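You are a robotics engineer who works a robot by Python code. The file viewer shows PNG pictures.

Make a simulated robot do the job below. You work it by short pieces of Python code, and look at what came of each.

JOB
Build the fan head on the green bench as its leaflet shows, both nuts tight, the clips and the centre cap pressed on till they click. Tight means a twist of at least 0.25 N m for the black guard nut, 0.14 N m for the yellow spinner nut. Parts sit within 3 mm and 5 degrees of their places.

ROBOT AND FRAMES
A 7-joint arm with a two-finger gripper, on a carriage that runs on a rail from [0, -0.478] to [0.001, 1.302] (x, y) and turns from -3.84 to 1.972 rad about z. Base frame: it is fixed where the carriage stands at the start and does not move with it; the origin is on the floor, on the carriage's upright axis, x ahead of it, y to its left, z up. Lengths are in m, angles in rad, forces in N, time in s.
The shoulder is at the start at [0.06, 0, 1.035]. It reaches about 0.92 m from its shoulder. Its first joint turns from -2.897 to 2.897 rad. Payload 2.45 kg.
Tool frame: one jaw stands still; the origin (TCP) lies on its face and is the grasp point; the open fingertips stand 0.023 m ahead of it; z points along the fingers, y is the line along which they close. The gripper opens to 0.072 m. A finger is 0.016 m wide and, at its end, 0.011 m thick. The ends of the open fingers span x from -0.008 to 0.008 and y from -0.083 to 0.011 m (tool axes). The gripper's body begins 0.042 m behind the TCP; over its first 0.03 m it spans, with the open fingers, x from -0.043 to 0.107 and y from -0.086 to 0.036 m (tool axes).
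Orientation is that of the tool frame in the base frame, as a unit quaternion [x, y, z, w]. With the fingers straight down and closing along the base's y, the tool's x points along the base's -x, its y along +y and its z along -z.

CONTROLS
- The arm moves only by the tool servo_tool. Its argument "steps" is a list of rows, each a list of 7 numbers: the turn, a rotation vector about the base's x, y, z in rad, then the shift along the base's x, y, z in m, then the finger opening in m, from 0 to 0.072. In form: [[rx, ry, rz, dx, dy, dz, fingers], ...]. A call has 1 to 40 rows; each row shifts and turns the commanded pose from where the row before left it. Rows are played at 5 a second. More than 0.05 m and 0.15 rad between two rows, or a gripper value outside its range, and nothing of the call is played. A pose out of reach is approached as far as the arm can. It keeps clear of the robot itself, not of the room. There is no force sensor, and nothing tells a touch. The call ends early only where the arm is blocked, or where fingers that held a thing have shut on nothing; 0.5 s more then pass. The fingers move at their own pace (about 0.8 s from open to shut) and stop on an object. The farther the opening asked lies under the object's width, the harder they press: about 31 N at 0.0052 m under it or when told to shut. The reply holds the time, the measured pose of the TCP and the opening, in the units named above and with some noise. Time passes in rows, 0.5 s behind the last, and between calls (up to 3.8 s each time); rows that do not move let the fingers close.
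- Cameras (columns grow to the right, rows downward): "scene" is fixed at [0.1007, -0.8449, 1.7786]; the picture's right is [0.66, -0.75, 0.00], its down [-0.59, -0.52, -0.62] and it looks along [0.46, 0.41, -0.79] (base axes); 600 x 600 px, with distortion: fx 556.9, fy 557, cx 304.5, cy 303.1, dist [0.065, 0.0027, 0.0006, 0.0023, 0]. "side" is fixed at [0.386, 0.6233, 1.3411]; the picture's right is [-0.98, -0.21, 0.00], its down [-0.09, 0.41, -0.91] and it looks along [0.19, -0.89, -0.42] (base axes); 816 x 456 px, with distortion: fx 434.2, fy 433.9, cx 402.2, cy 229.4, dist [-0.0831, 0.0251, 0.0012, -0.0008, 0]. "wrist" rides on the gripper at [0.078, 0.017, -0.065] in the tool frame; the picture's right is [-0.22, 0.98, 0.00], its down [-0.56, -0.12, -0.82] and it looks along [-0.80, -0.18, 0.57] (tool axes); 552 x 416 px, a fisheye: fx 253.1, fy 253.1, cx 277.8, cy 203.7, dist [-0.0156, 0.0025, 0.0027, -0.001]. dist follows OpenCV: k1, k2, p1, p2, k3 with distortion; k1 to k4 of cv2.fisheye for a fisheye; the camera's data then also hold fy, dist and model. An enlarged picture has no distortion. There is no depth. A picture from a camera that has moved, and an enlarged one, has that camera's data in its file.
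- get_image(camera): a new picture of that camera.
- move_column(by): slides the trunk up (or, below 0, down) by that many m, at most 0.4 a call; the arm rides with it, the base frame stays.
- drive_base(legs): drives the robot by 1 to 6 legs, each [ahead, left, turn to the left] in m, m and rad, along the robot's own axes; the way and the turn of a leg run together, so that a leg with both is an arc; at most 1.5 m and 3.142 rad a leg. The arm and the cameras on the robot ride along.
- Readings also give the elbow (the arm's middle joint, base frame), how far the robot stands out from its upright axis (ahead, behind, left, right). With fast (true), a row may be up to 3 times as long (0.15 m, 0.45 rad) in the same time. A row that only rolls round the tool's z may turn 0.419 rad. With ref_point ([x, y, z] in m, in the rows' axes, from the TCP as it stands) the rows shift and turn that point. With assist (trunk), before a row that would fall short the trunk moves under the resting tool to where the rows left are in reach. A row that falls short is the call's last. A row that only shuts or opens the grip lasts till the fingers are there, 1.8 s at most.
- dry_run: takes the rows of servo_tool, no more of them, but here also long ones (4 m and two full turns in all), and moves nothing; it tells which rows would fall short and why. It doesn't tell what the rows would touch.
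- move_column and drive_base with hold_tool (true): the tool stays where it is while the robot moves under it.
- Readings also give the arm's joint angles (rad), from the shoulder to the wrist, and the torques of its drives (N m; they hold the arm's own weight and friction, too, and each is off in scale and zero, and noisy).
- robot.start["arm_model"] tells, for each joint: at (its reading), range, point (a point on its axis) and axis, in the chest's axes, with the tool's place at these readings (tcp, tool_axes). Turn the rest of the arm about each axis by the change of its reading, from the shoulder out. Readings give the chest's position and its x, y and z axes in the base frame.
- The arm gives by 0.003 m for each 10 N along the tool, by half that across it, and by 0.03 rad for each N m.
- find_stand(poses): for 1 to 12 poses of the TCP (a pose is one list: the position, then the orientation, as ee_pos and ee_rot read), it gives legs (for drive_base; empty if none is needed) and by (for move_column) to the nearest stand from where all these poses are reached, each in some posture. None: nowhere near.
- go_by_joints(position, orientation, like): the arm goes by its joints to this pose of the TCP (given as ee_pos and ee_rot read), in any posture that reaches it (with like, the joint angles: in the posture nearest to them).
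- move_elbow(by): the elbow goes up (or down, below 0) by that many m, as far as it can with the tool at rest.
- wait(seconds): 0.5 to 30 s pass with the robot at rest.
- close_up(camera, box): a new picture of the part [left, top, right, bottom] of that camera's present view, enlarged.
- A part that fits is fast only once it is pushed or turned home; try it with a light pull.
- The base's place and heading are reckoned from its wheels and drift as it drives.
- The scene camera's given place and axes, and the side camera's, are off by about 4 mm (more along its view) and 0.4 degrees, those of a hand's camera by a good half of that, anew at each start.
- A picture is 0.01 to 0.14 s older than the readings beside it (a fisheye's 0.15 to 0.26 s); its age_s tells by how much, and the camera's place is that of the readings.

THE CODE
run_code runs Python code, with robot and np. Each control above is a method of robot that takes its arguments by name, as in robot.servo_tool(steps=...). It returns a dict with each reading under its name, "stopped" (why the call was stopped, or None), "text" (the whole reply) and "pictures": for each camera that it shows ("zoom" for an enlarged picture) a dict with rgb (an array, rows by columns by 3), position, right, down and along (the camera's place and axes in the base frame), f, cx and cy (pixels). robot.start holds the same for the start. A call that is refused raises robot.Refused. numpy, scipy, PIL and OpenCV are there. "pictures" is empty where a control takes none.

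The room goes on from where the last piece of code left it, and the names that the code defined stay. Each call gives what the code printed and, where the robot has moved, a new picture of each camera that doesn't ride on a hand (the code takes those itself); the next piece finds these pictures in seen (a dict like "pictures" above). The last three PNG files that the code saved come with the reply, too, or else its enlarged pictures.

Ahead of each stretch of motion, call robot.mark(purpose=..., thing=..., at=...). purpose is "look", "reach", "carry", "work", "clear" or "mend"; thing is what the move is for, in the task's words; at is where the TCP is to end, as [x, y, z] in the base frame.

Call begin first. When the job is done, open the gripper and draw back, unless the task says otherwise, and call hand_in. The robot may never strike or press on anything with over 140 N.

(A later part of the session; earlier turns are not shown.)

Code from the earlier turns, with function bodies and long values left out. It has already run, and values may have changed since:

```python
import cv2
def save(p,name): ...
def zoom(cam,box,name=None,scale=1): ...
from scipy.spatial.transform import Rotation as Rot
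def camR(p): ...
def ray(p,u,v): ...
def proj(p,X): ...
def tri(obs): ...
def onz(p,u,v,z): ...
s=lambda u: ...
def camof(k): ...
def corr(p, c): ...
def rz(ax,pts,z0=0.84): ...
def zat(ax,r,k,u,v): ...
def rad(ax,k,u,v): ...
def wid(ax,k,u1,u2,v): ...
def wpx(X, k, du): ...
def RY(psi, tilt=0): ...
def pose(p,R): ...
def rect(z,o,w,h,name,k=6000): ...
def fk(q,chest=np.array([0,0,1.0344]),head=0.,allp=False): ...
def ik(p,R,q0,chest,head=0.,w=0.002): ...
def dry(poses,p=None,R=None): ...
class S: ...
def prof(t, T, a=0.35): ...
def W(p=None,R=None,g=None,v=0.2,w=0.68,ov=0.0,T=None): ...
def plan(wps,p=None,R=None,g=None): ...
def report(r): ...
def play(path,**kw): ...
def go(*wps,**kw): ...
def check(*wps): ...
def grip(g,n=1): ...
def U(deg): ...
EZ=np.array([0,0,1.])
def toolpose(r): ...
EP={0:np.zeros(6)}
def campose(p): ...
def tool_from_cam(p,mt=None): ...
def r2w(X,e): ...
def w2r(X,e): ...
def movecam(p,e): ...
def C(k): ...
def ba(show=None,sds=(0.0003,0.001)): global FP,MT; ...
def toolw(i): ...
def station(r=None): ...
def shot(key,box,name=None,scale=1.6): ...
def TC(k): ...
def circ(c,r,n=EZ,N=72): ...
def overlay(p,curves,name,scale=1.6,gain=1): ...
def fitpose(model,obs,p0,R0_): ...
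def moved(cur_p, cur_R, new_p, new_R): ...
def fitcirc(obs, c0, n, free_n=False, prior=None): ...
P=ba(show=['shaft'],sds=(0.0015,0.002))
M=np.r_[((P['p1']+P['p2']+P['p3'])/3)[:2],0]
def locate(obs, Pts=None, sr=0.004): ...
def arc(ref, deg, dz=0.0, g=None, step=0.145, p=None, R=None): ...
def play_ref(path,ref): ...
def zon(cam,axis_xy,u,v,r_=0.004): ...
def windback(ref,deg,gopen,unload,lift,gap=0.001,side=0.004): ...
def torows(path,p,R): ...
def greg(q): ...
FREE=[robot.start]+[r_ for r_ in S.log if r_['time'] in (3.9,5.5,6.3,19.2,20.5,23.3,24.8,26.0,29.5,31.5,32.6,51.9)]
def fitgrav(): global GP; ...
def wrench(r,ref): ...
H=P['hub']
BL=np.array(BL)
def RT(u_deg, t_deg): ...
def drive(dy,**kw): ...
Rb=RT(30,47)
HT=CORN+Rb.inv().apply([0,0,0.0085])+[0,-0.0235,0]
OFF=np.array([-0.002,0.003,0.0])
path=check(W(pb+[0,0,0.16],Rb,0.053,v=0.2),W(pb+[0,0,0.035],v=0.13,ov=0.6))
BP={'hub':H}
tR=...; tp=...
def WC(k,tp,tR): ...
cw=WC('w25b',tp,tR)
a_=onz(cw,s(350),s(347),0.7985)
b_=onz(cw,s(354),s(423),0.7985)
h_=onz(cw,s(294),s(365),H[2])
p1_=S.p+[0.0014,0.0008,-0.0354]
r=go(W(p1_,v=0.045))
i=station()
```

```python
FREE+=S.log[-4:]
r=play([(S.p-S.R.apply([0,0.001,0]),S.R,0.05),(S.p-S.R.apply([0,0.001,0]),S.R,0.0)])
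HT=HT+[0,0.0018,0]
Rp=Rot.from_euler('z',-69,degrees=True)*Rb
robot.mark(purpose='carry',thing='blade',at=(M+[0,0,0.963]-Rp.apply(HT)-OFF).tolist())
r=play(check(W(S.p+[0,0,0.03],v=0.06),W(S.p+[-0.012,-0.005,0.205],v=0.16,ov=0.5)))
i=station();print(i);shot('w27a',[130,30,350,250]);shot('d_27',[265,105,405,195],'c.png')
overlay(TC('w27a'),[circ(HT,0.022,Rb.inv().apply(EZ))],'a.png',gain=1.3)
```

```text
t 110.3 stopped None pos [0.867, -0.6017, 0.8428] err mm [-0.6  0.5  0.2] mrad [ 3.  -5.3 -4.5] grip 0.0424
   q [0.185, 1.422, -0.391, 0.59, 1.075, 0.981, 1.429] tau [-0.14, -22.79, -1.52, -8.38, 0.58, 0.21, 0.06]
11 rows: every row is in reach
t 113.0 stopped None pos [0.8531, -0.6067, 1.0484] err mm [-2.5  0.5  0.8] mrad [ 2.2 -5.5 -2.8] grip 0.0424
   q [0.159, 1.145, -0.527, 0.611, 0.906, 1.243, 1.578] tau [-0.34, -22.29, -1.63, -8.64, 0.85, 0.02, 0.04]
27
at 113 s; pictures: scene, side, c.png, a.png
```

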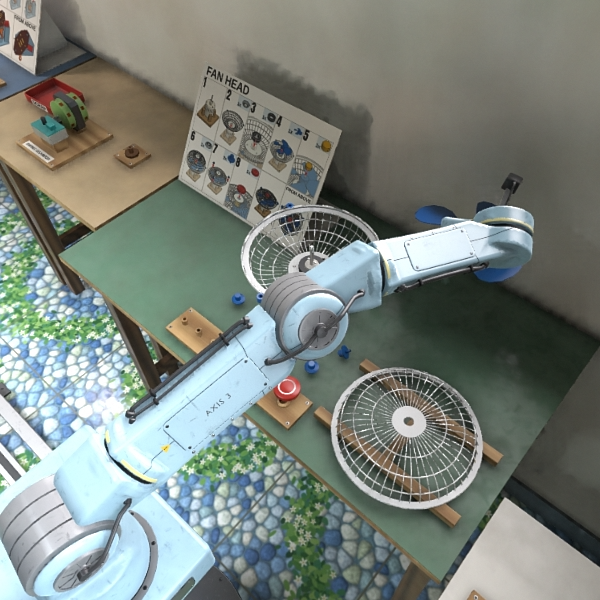

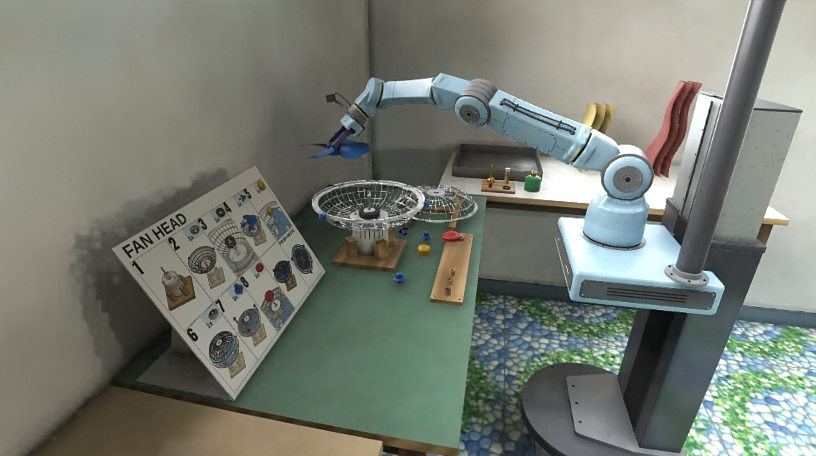

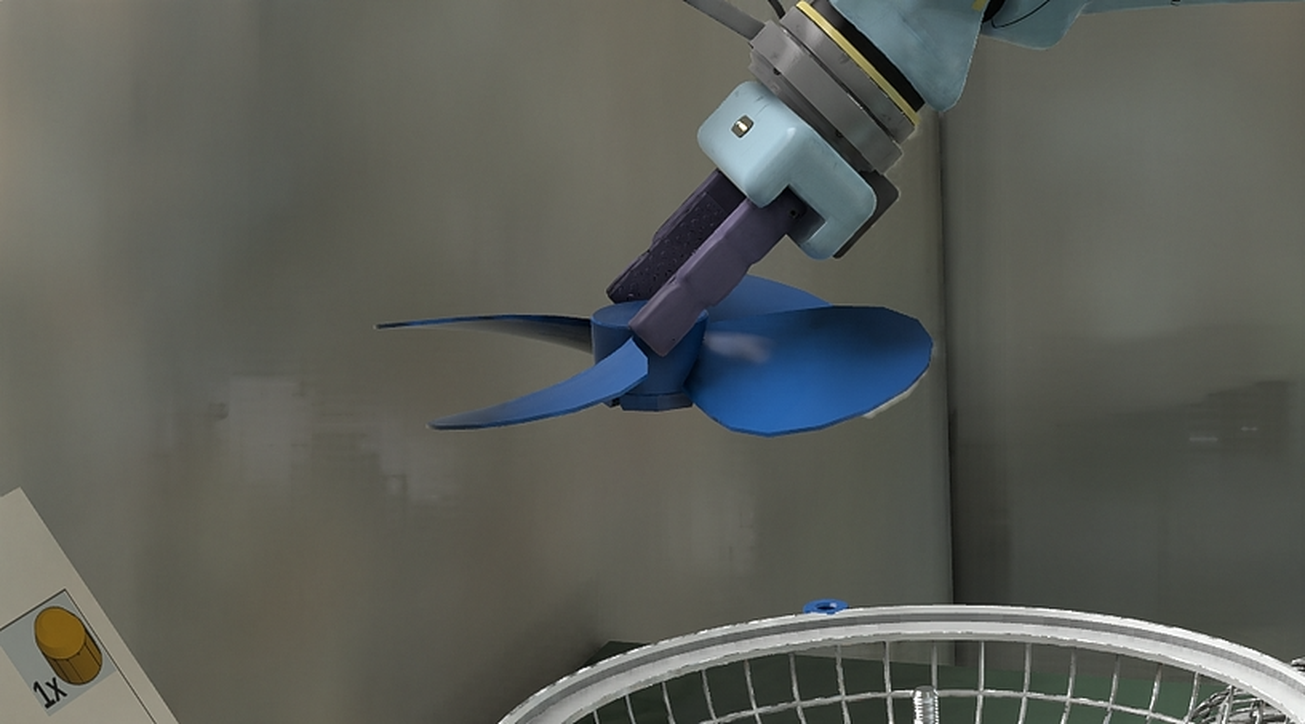

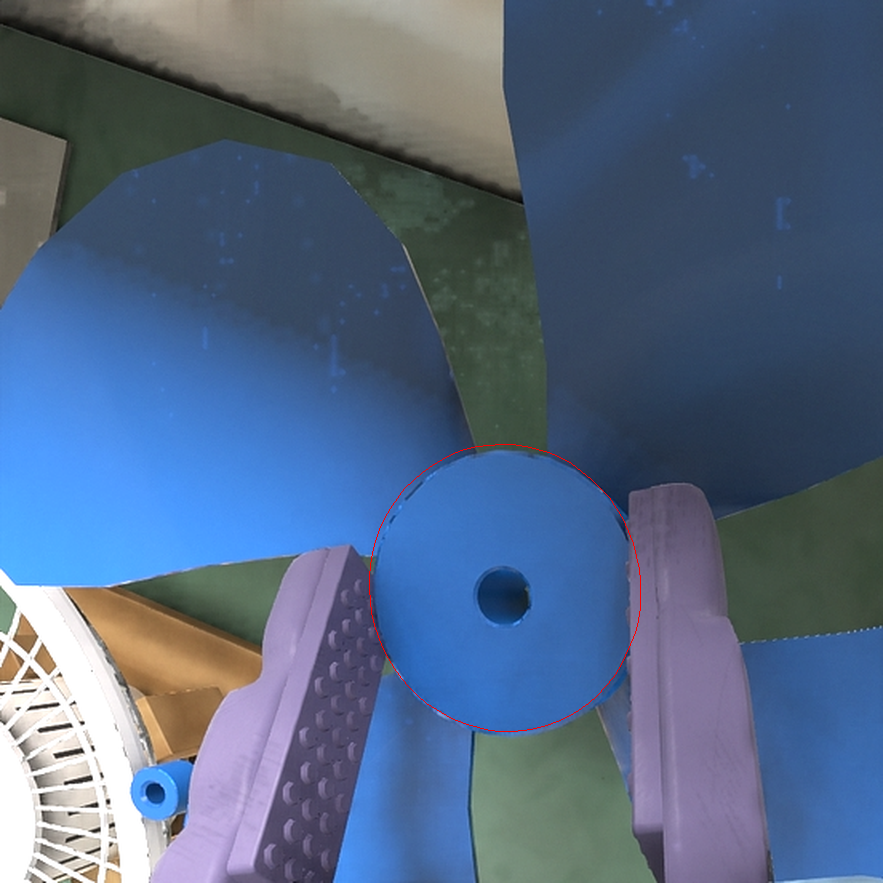

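```python
r=drive(0.122)
EP[3]=EP[1].copy()
ph=M+[0,0,1.024]-Rp.apply(HT)-OFF
r=play(check(W(ph,Rp,v=0.18,w=0.6)))
i=station();print(i);shot('w28a',[110,30,370,290],'a.png');shot('d_28',[305,130,435,225],'b.png');shot('s_28',[245,175,385,315],'c.png')
```

```text
t 114.5 stopped None pos [0.853, -0.4857, 1.0491] err mm [-2.9  0.9  1.5] mrad [ 2.2 -5.5 -2.9] grip 0.0424
   q [0.161, 1.147, -0.527, 0.607, 0.904, 1.244, 1.58] tau [-0.59, -22.34, -1.93, -8.27, 0.81, -0.02, 0.11]
   chest [0.0003, -0.3517, 1.0363] [1.0, 0.0087, -0.0001] [0.0005, -0.3523, 0.011]
14 rows: every row is in reach
t 117.5 stopped None pos [0.6527, -0.3621, 1.038] err mm [-4.9  1.8  0.6] mrad [ -5.4 -10.1  -0.6] grip 0.0424
   q [-0.937, 1.038, -1.381, 1.827, 1.077, 0.525, 2.845] tau [-0.16, -14.6, -9.09, -5.32, 0.15, -0.91, 0.12]
28
at 118 s; pictures: scene, side, a.png, b.png, c.png
```

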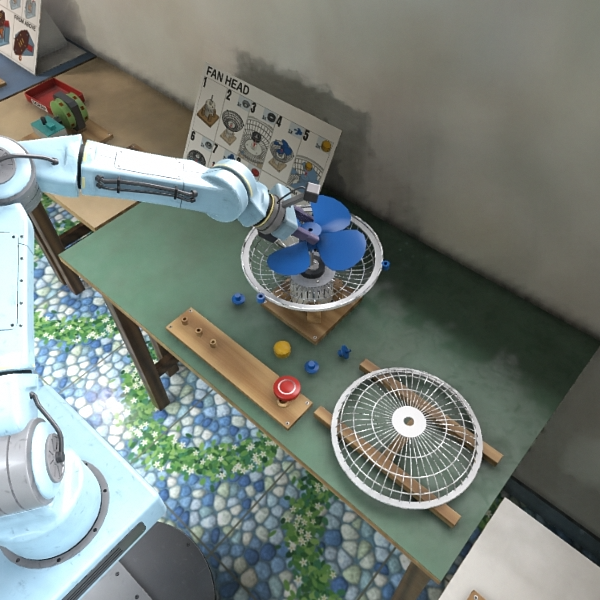

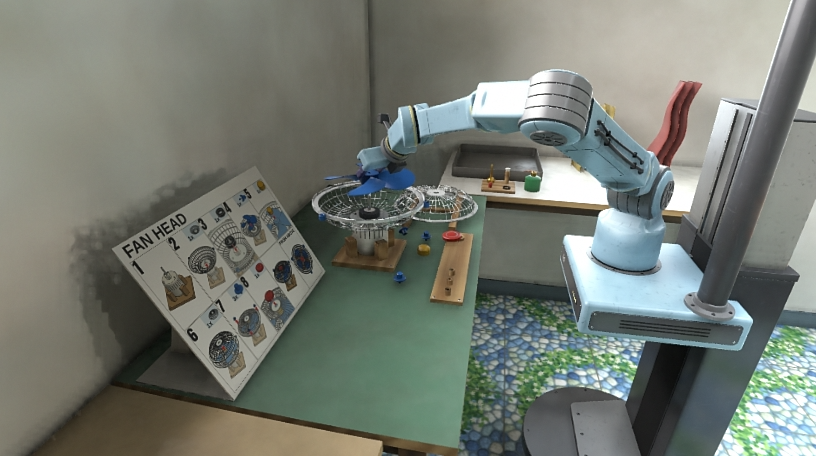

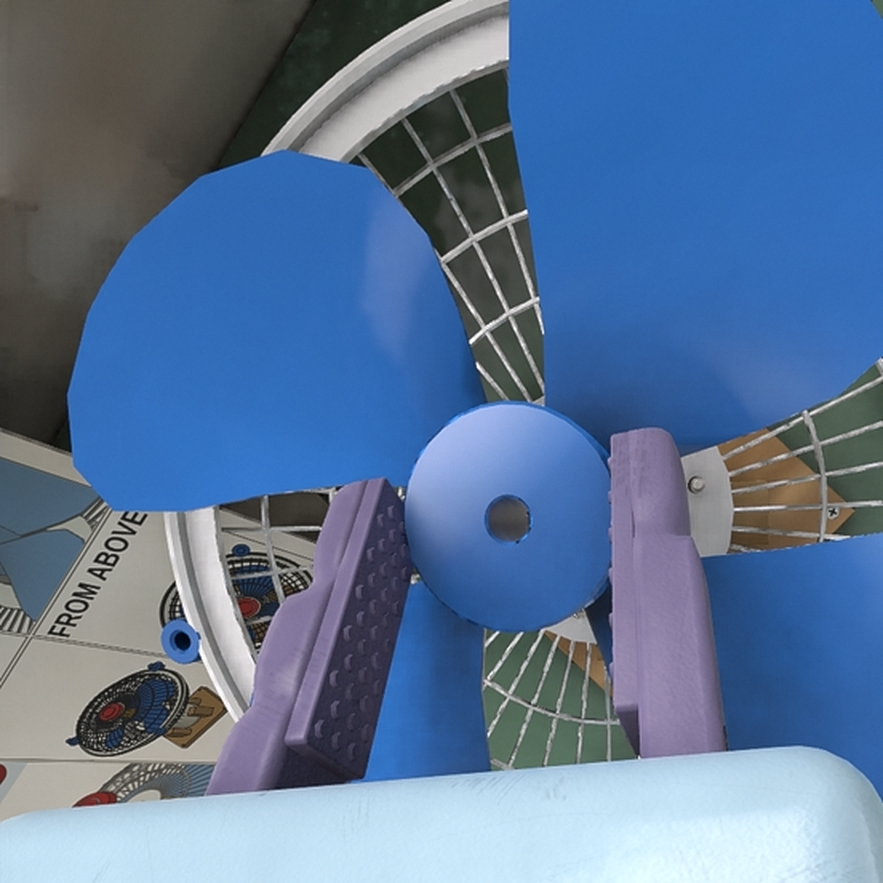

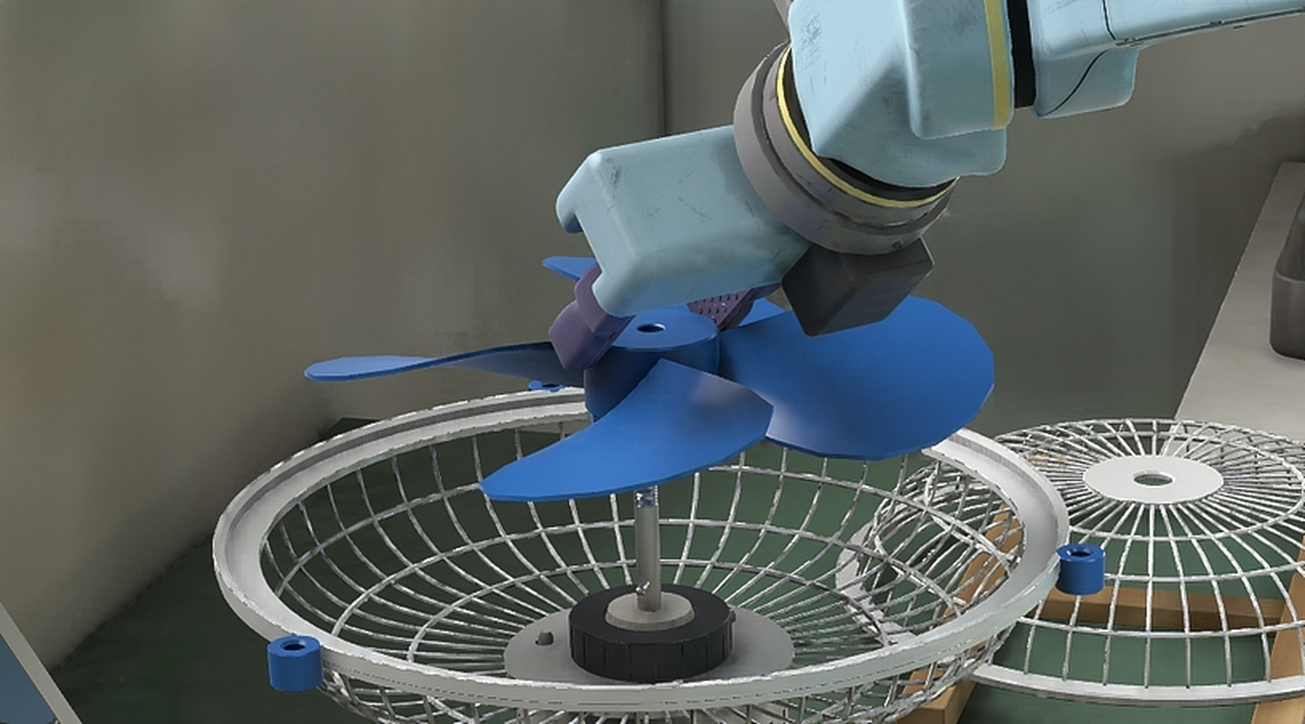

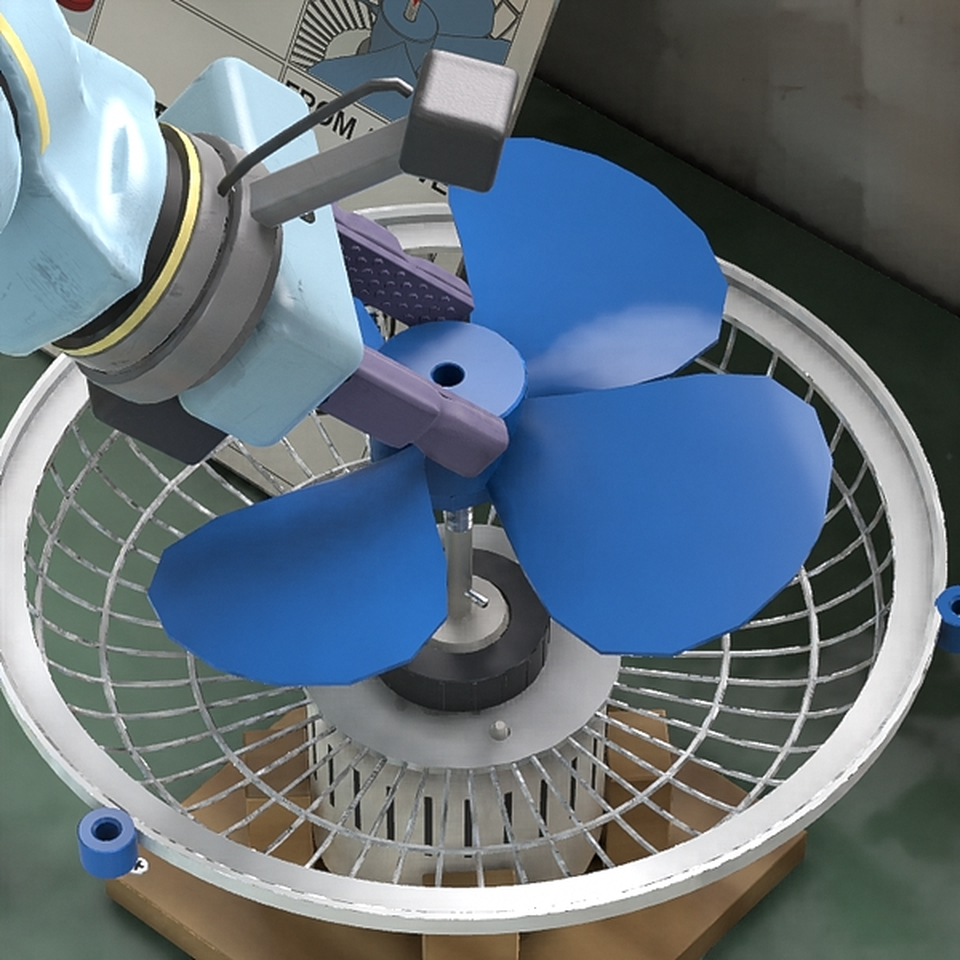

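```python
BM={'hub':np.zeros(3)}
for a in [0,90,180,270]:
    for j in range(11): BM['b%d_%d'%(a,j)]=BL[j,0]*U(BL[j,1]+a+21)+BL[j,2]*EZ
so={'hub':(447.5,374),'b270_2':(768,376),'b270_3':(813,404),'b270_4':(832,459),'b270_5':(823,523),'b270_8':(673,652),'b270_9':(606,651),'b270_10':(553,613),'b180_2':(413,660),'b180_3':(354,681),'b180_7':(149,594),'b180_8':(165,549),'b0_9':(727,285)}
bp,bR=fitpose(BM,[(C('s_28'),so),(C('d_28'),{'hub':(651,328),'b90_0':(662,359)})],[0.678,-0.35,1.024],Rot.identity());print(bp-M,bR.as_euler('xyz',degrees=True))
print(tri([(C('s_28'),s(447.5),s(374)),(C('d_28'),s(651),s(328))])[0]-M)
for n,a,b in [('K1',(298,152),(294,646)),('K2',(122,696),(1081,552))]:
    P[n]=tri([(C('s_7'),s(a[0]),s(a[1])),(C('d_28'),s(b[0]),s(b[1]))])[0];print(n,P[n],P[n]-M)
P['K3']=tri([(C('s_7'),s(874),s(500)),(C('d_25'),s(757),s(141))])[0];print(P['K3'],P['K3']-M)
tp,tR=locate({'w28a':{'K1':(180,641),'p3':(698,485),'mB':(833,512)}})
hb,hR=fitpose(BM,[(TC('w28a'),{'hub':(507.5,519),'b0_2':(113,510),'b0_3':(75,465),'b0_4':(67,405),'b0_7':(201,176),'b0_8':(286,150),'b0_9':(370,167),'b0_10':(428,234)})],HT,tR.inv())
print(hb,HT,tp+tR.apply(hb)-M,(tR*hR).as_euler('xyz',degrees=True),tp-S.p,(tR*S.R.inv()).as_rotvec())
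```

```text
fit rms 9.48 max 19.74
[-0.0004  0.0032  1.0289] [  6.0909 -11.2453  -5.709 ]
[-0.0039  0.0013  1.025 ]
K1 [ 0.7522 -0.2252  0.9584] [0.0737 0.1262 0.9584]
K2 [ 0.5326 -0.3507  0.9591] [-0.1459  0.0007  0.9591]
[ 0.7518 -0.4781  0.9586] [ 0.0734 -0.1266  0.9586]
  locate res [ 0.1  0.4 -0.2 -0.7  0.1  0.5  0.1  0.2  0.5]
  fit rms 1.48 max 4.65
[-0.0011 -0.0211  0.0161] [-0.0018 -0.0217  0.0178] [-0.004   0.0024  1.025 ] [0.4103 0.6136 0.3724] [-0.0051  0.0054 -0.0009] [-0.0052 -0.0094  0.0015]
at 118 s; pictures: none, as the robot has not moved
```

```python
def match(cam,pts,p,R,model=None):
    model=BM if model is None else model;nn=list(model);q=proj(cam,p+R.apply([model[n] for n in nn]));out={}
    for uv in pts:
        d=np.linalg.norm(q-s(np.array(uv,float)),axis=1);j=d.argmin()
        if d[j]<8: out[nn[j]]=uv
    return out
so=match(C('s_28'),list(so.values()),tp+tR.apply(hb),tR*hR);print(so)
bp,bR=fitpose(BM,[(C('s_28'),so),(C('d_28'),{'hub':(651,328),'b90_0':(662,359)})],[0.678,-0.35,1.024],Rot.identity());print(bp-M,bR.as_euler('xyz',degrees=True))
bR=Rot.from_rotvec((bR.as_rotvec()+(tR*hR).as_rotvec())/2);print(bR.as_euler('xyz',degrees=True));assert bR.magnitude()<0.03
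tp_,tR_=moved(M+[-0.004,0.0018,1.025],bR,M+[0,0,1.0125],Rot.identity())
r=go(W(tp_,tR_,v=0.025))
i=station();print(i);shot('w29a',[110,30,370,290],'a.png');shot('d_29',[330,150,410,205],'b.png');shot('s_29',[262,185,362,285],'c.png')
```

```text
{'hub': (447.5, 374), 'b270_2': (768, 376), 'b270_3': (813, 404), 'b270_4': (832, 459), 'b270_5': (823, 523), 'b270_8': (673, 652), 'b270_9': (606, 651), 'b270_10': (553, 613), 'b180_3': (413, 660), 'b180_4': (354, 681), 'b180_8': (149, 594), 'b180_9': (165, 549), 'b0_8': (727, 285)}
  fit rms 0.98 max 2.14
[-0.0035  0.0014  1.0246] [0.1325 0.0503 0.5561]
[0.2716 0.3318 0.4639]
t 119.3 stopped None pos [0.66, -0.3624, 1.0259] err mm [-1.4  3.1  1. ] mrad [-7.2 -7.6 -1.4] grip 0.0424
   q [-0.932, 1.103, -1.407, 1.819, 1.148, 0.562, 2.803] tau [-0.27, -15.06, -9.38, -4.31, 0.17, -0.93, 0.06]
29
at 119 s; pictures: scene, side, a.png, b.png, c.png
```

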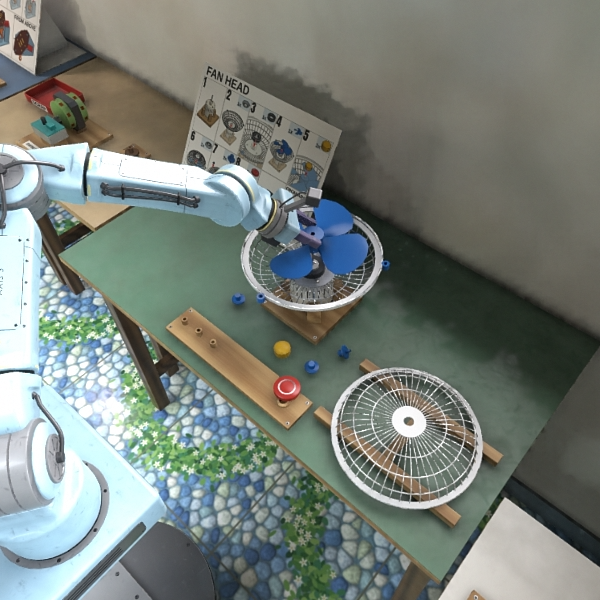

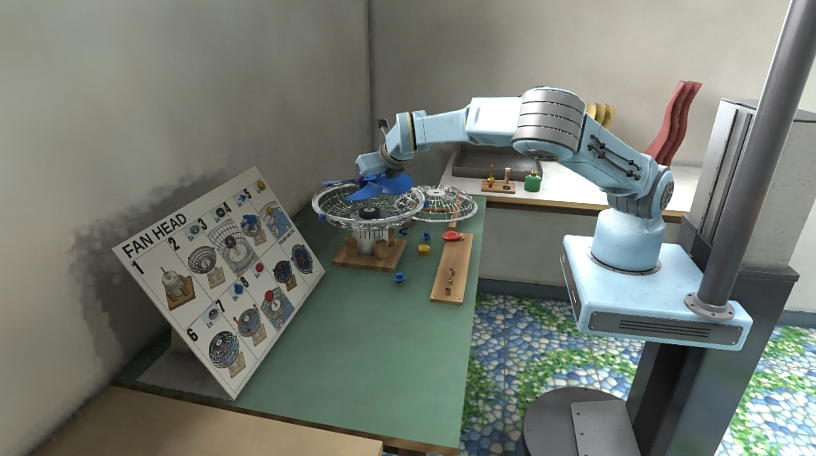

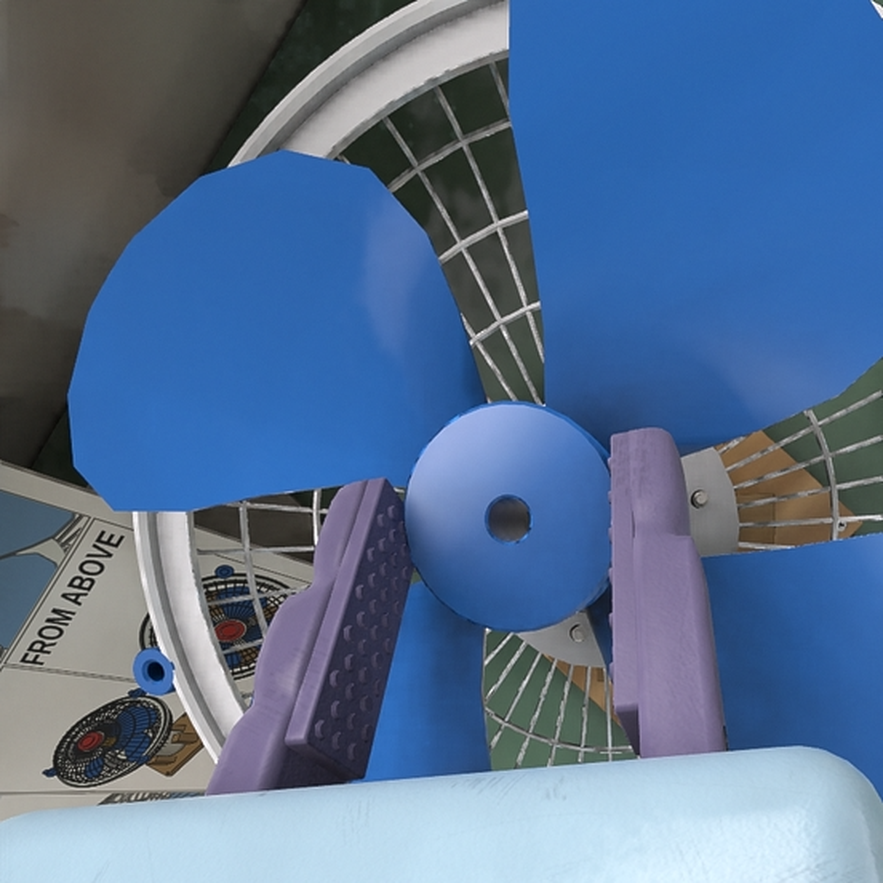

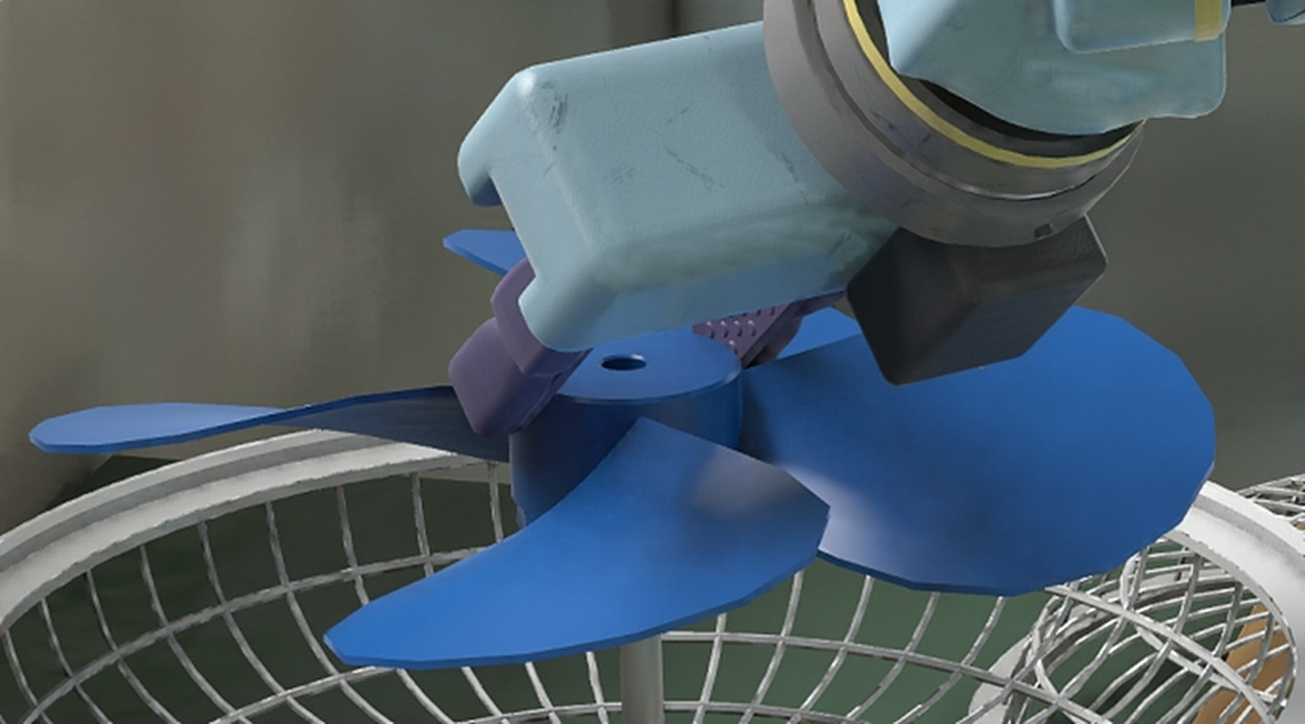

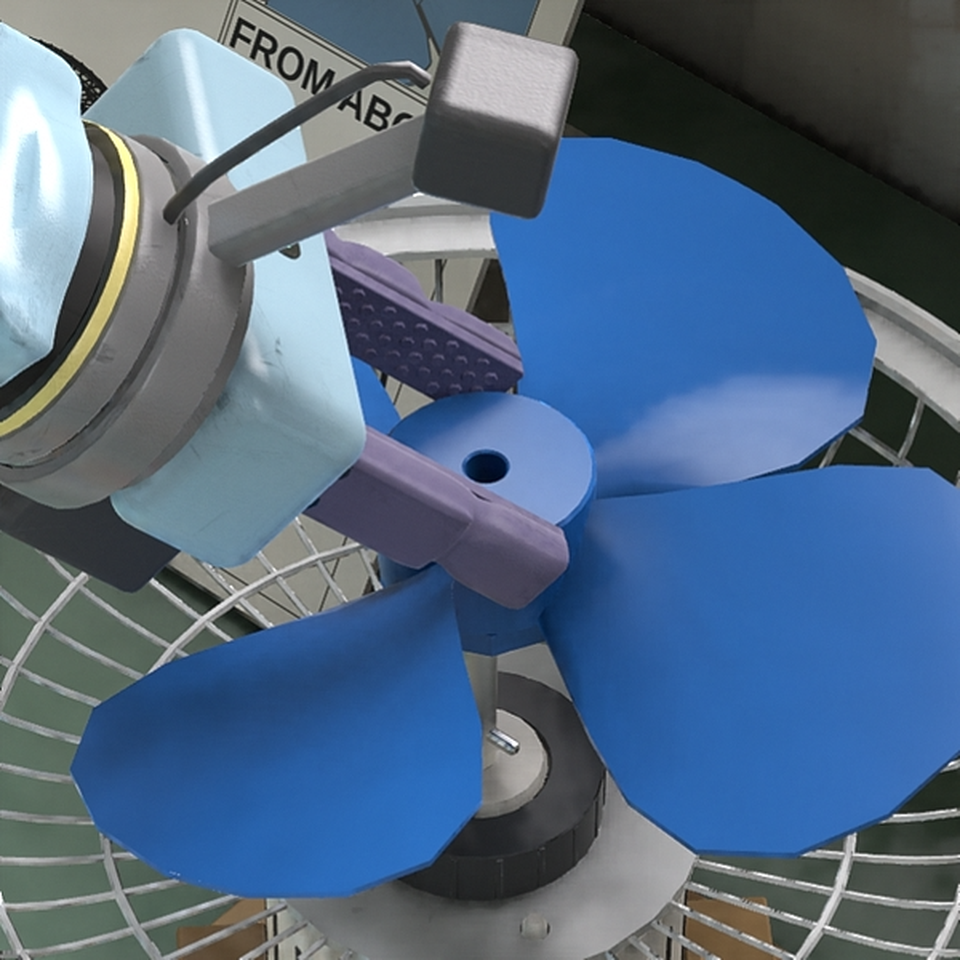

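```python
c1,e_=tri([(C('s_29'),s(485.5),s(465.5)),(C('d_29'),s(624),s(362))]);print(c1-M,e_)
tp,tR=locate({'w29a':{'K1':(153,671),'p3':(702,498),'p1':(577,635)}});c2=tp+tR.apply(hb);print(c2-M,(tR*hR).as_euler('xyz',degrees=True))
print(fk(np.array(S.log[-1]['joint angles']))[0]-fk(np.array(S.log[-2]['joint angles']))[0])
```

```text
[ 0.0014 -0.0004  1.012 ] [0.0001 0.0001]
  locate res [-0.2 -0.1 -0.5  0.3  0.7 -0.2  0.2 -0.1 -0. ]
[ 0.0009 -0.0004  1.0119] [ 0.0699  0.3652 -0.2655]
[ 0.0049 -0.0007 -0.0126]
at 119 s; pictures: none, as the robot has not moved
```

```python
def darkcentre(k,X,rad_px=16,ch=2):
    # centre of the dark bore near the projected point
    p=C(k);u,v=proj(p,X)[0];im=p['rgb'][:,:,ch].astype(float)
    for _ in range(3):
        x0,y0=int(u)-rad_px,int(v)-rad_px;w_=im[y0:y0+2*rad_px+1,x0:x0+2*rad_px+1];th=(np.median(w_)+np.percentile(w_,2))/2
        n_,lab,st_,cen=cv2.connectedComponentsWithStats((w_<th).astype(np.uint8));j=1+np.argmin([np.hypot(*(cen[i]-rad_px))+(100 if st_[i,4]<25 else 0) for i in range(1,n_)]);u,v=cen[j]+[x0,y0]
    return np.array([u,v])
ds_=s(np.array([485.5,465.5]))-darkcentre('s_29',c1,22);dd_=s(np.array([624,362.]))-darkcentre('d_29',c1,16);print(ds_,dd_)
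def hubnow(guess):
    shot('d_30',[330,150,410,205],'b.png');shot('s_30',[262,185,362,285],'c.png')
    c,e_=tri([(C('s_30'),*(darkcentre('s_30',guess,22)+ds_)),(C('d_30'),*(darkcentre('d_30',guess,16)+dd_))]);print('hub',c-M,e_);return c
r=go(W(S.p+[-0.0013,0.0004,-0.001],T=0.4),W(S.p+[-0.0013,0.0004,-0.004],T=0.5))
c1=hubnow(M+[0,0,1.008])
```

```text
[-0.4354 -1.111 ] [ 1.1379 -1.2629]
t 120.9 stopped None pos [0.6588, -0.3631, 1.0222] err mm [-1.3  2.   1.3] mrad [-7.2 -7.6 -1.4] grip 0.0424
   q [-0.932, 1.105, -1.4, 1.826, 1.164, 0.552, 2.796] tau [-0.43, -15.47, -9.7, -4.29, 0.2, -0.9, 0.07]
hub [ 0.0002 -0.0004  1.0082] [0. 0.]
at 121 s; pictures: scene, side, b.png, c.png
```

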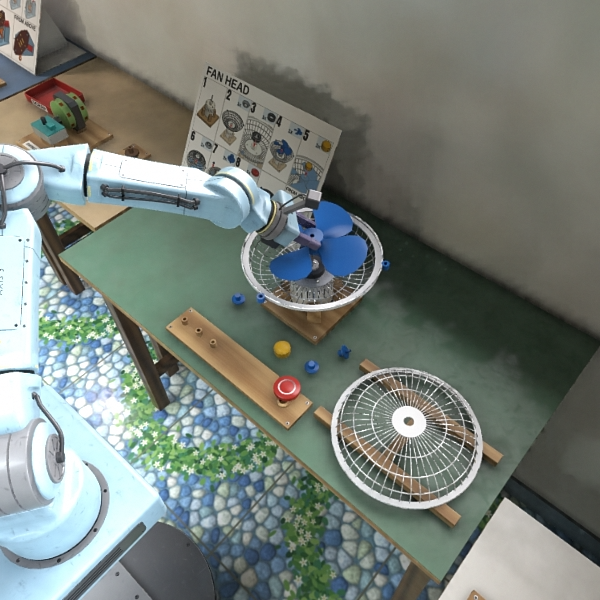

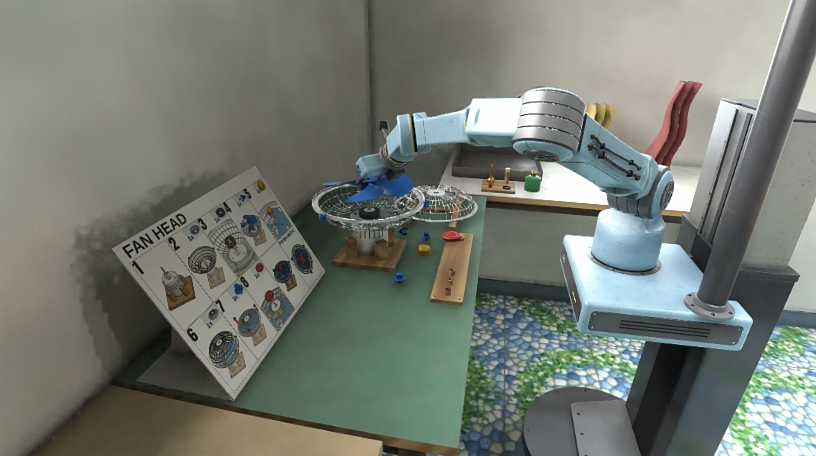

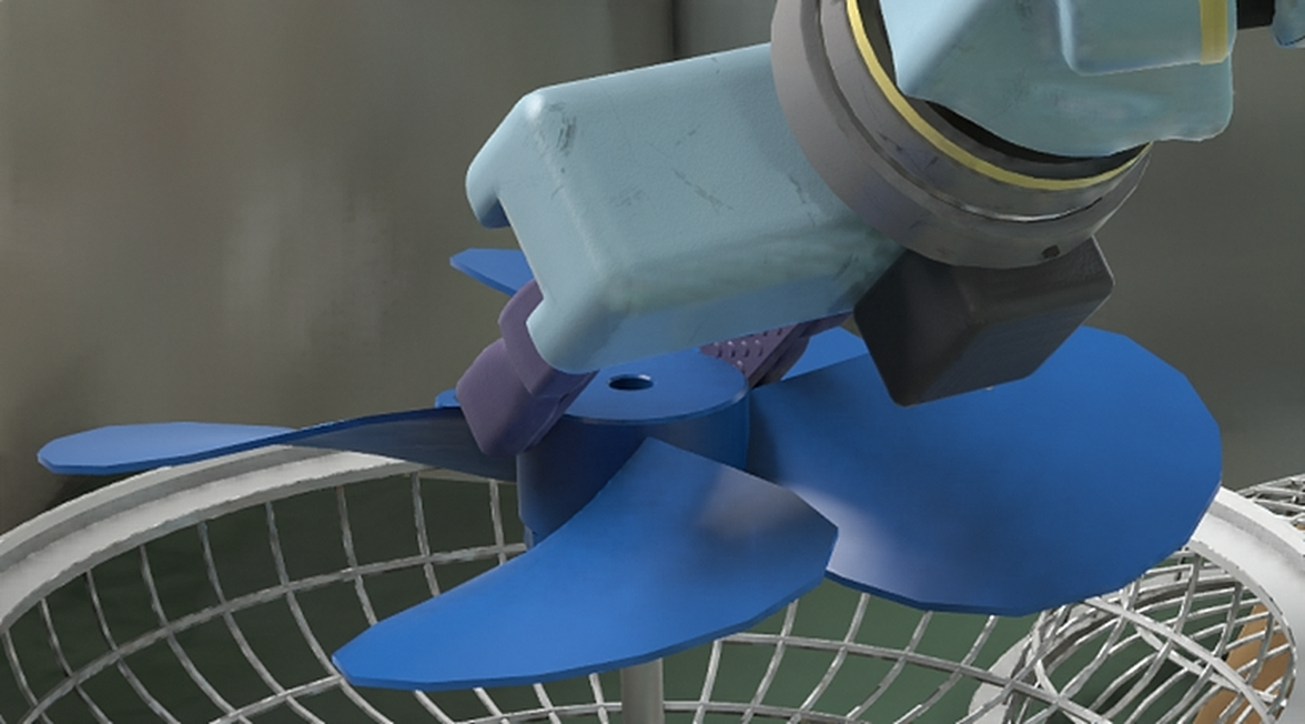

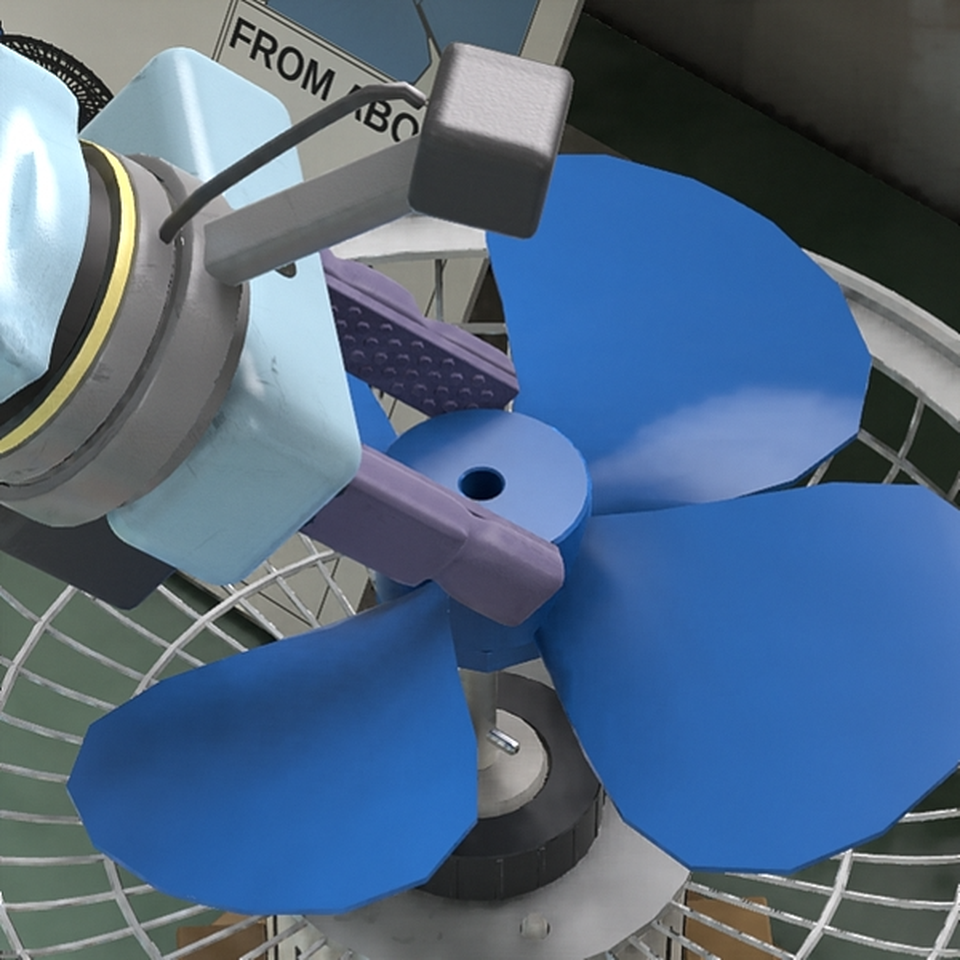

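```python
t0=np.array(r['joint torques'])
r=go(W(S.p+[-0.0001,0.0002,-0.009],v=0.018))
c1=hubnow(M+[0,0,0.999]);dt=np.array(r['joint torques'])-t0;print(dt)
if c1[2]<1.0015 and abs(dt[1])<2:
    r=go(W(S.p+[0,0,0.9645-c1[2]],v=0.03));print(np.array(r['joint torques'])-t0)
i=station();print(i);shot('w31a',[110,30,370,290],'a.png');shot('d_31',[325,175,415,240],'b.png');shot('s_31',[262,205,362,305],'c.png')
```

```text
t 122.2 stopped None pos [0.6592, -0.3633, 1.0129] err mm [-0.8  1.6  1. ] mrad [-7.2 -7.6 -1.4] grip 0.0424
   q [-0.927, 1.11, -1.381, 1.833, 1.194, 0.532, 2.782] tau [0.13, -14.93, -9.42, -4.25, 0.25, -1.02, 0.13]
hub [ 0.0001 -0.0004  0.9995] [0.0001 0.0001]
[ 0.56  0.54  0.28  0.04  0.05 -0.12  0.06]
t 124.2 stopped None pos [0.6588, -0.3626, 0.9797] err mm [-1.2  2.3  2.8] mrad [-7.2 -7.6 -1.4] grip 0.0424
   q [-0.908, 1.134, -1.307, 1.855, 1.323, 0.457, 2.723] tau [0.44, -15.21, -9.39, -3.46, 0.16, -1.04, 0.08]
[ 0.87  0.26  0.31  0.83 -0.04 -0.14  0.01]
30
at 124 s; pictures: scene, side, a.png, b.png, c.png
```

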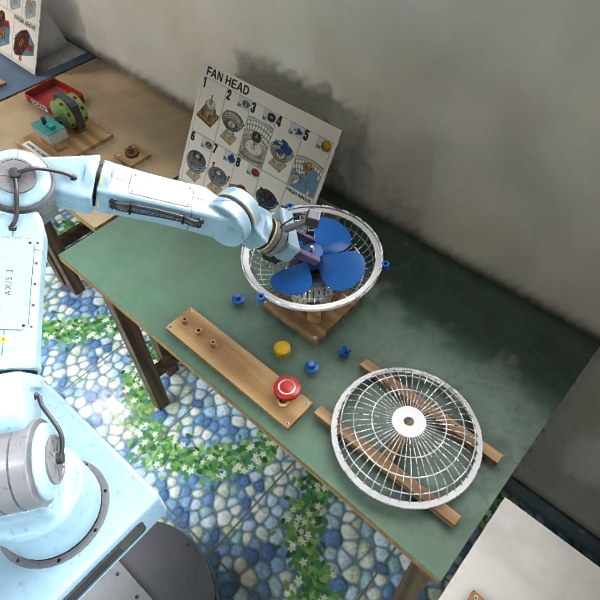

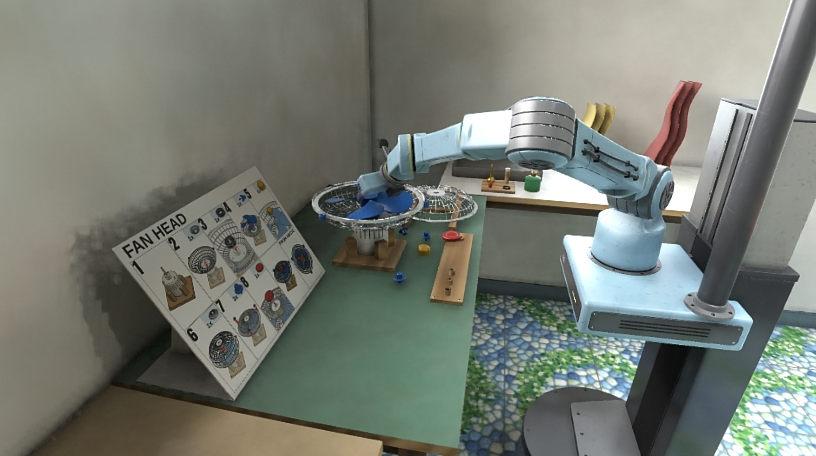

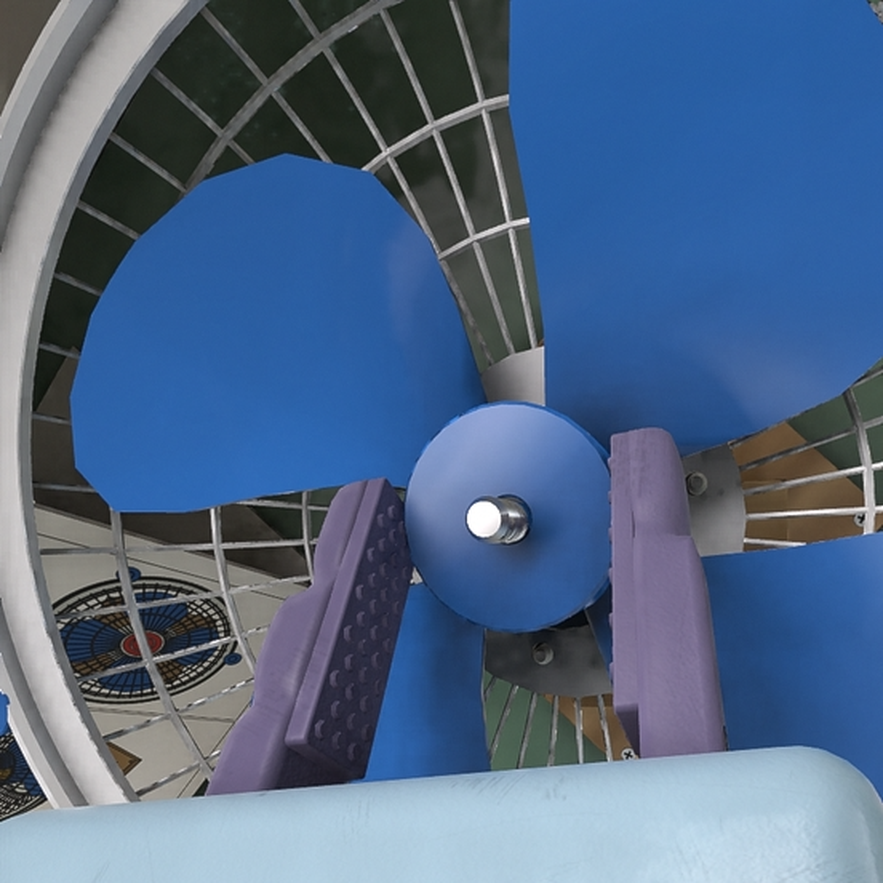

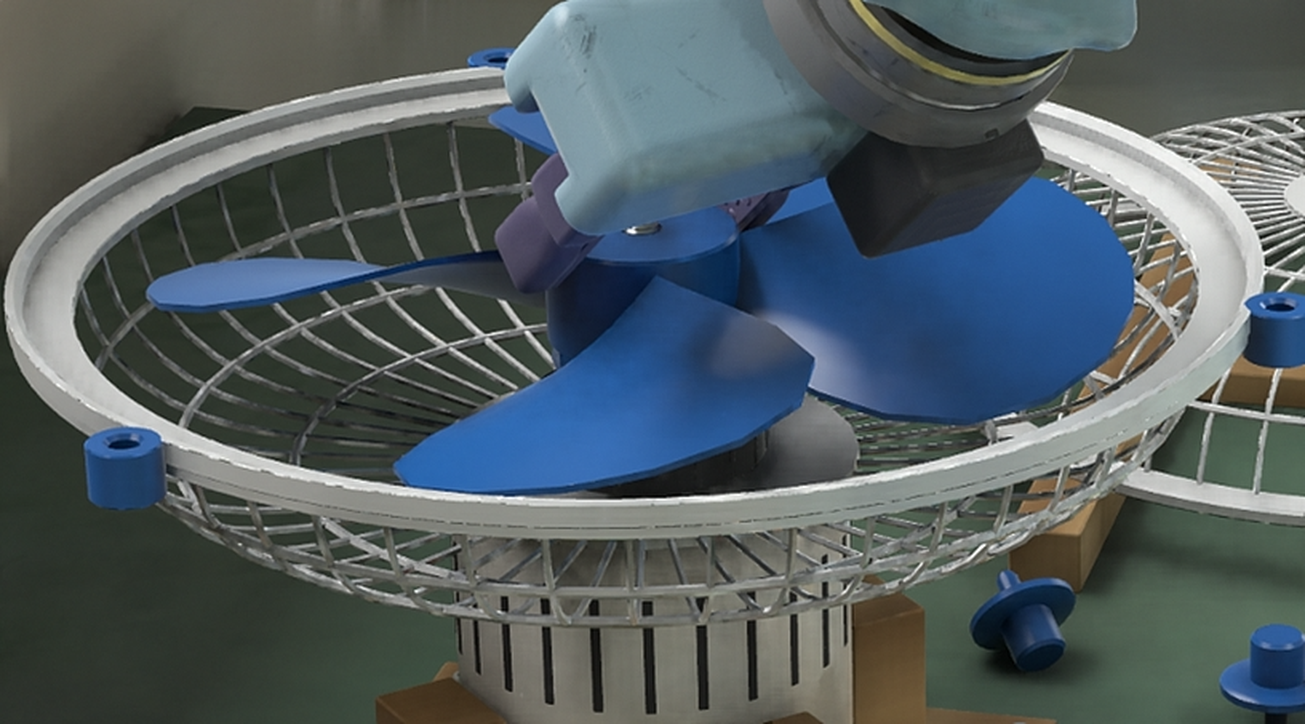

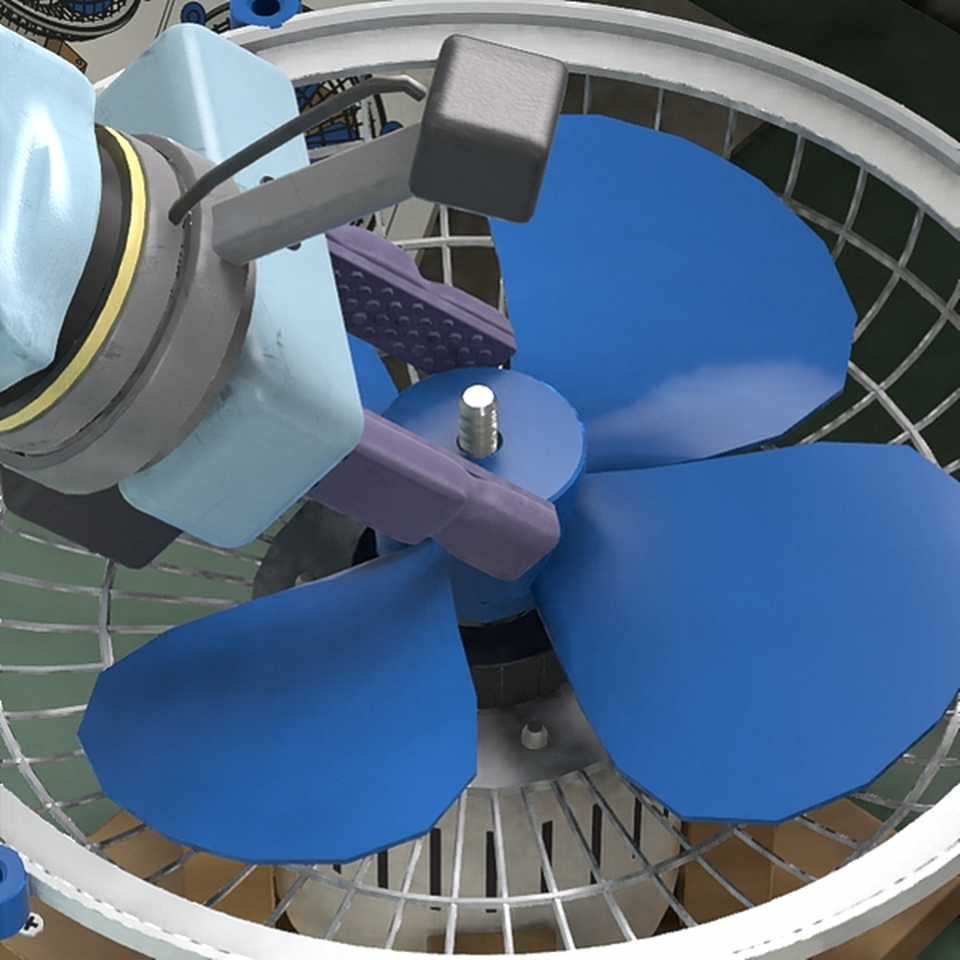

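```python
print(tri([(C('s_31'),s(480),s(441)),(C('d_31'),s(643),s(229))])[0]-M)
r=go(W(S.p+[0,0,-0.004],T=0.6));print(np.array(r['joint torques'])-t0)
i=station();print(i);shot('d_31',[325,175,415,240],'b.png');shot('s_31',[262,205,362,305],'c.png')
```

```text
[-0.0002 -0.0006  0.9648]
t 125.0 stopped None pos [0.6579, -0.3624, 0.9769] err mm [-2.1  2.5  4. ] mrad [ -5.3 -15.8  -2. ] grip 0.0424
   q [-0.908, 1.134, -1.302, 1.859, 1.347, 0.445, 2.712] tau [-0.23, -13.21, -5.13, -1.75, -0.14, 0.19, -0.1]
[ 0.2   2.26  4.57  2.54 -0.34  1.09 -0.17]
31
at 125 s; pictures: scene, side, b.png, c.png
```

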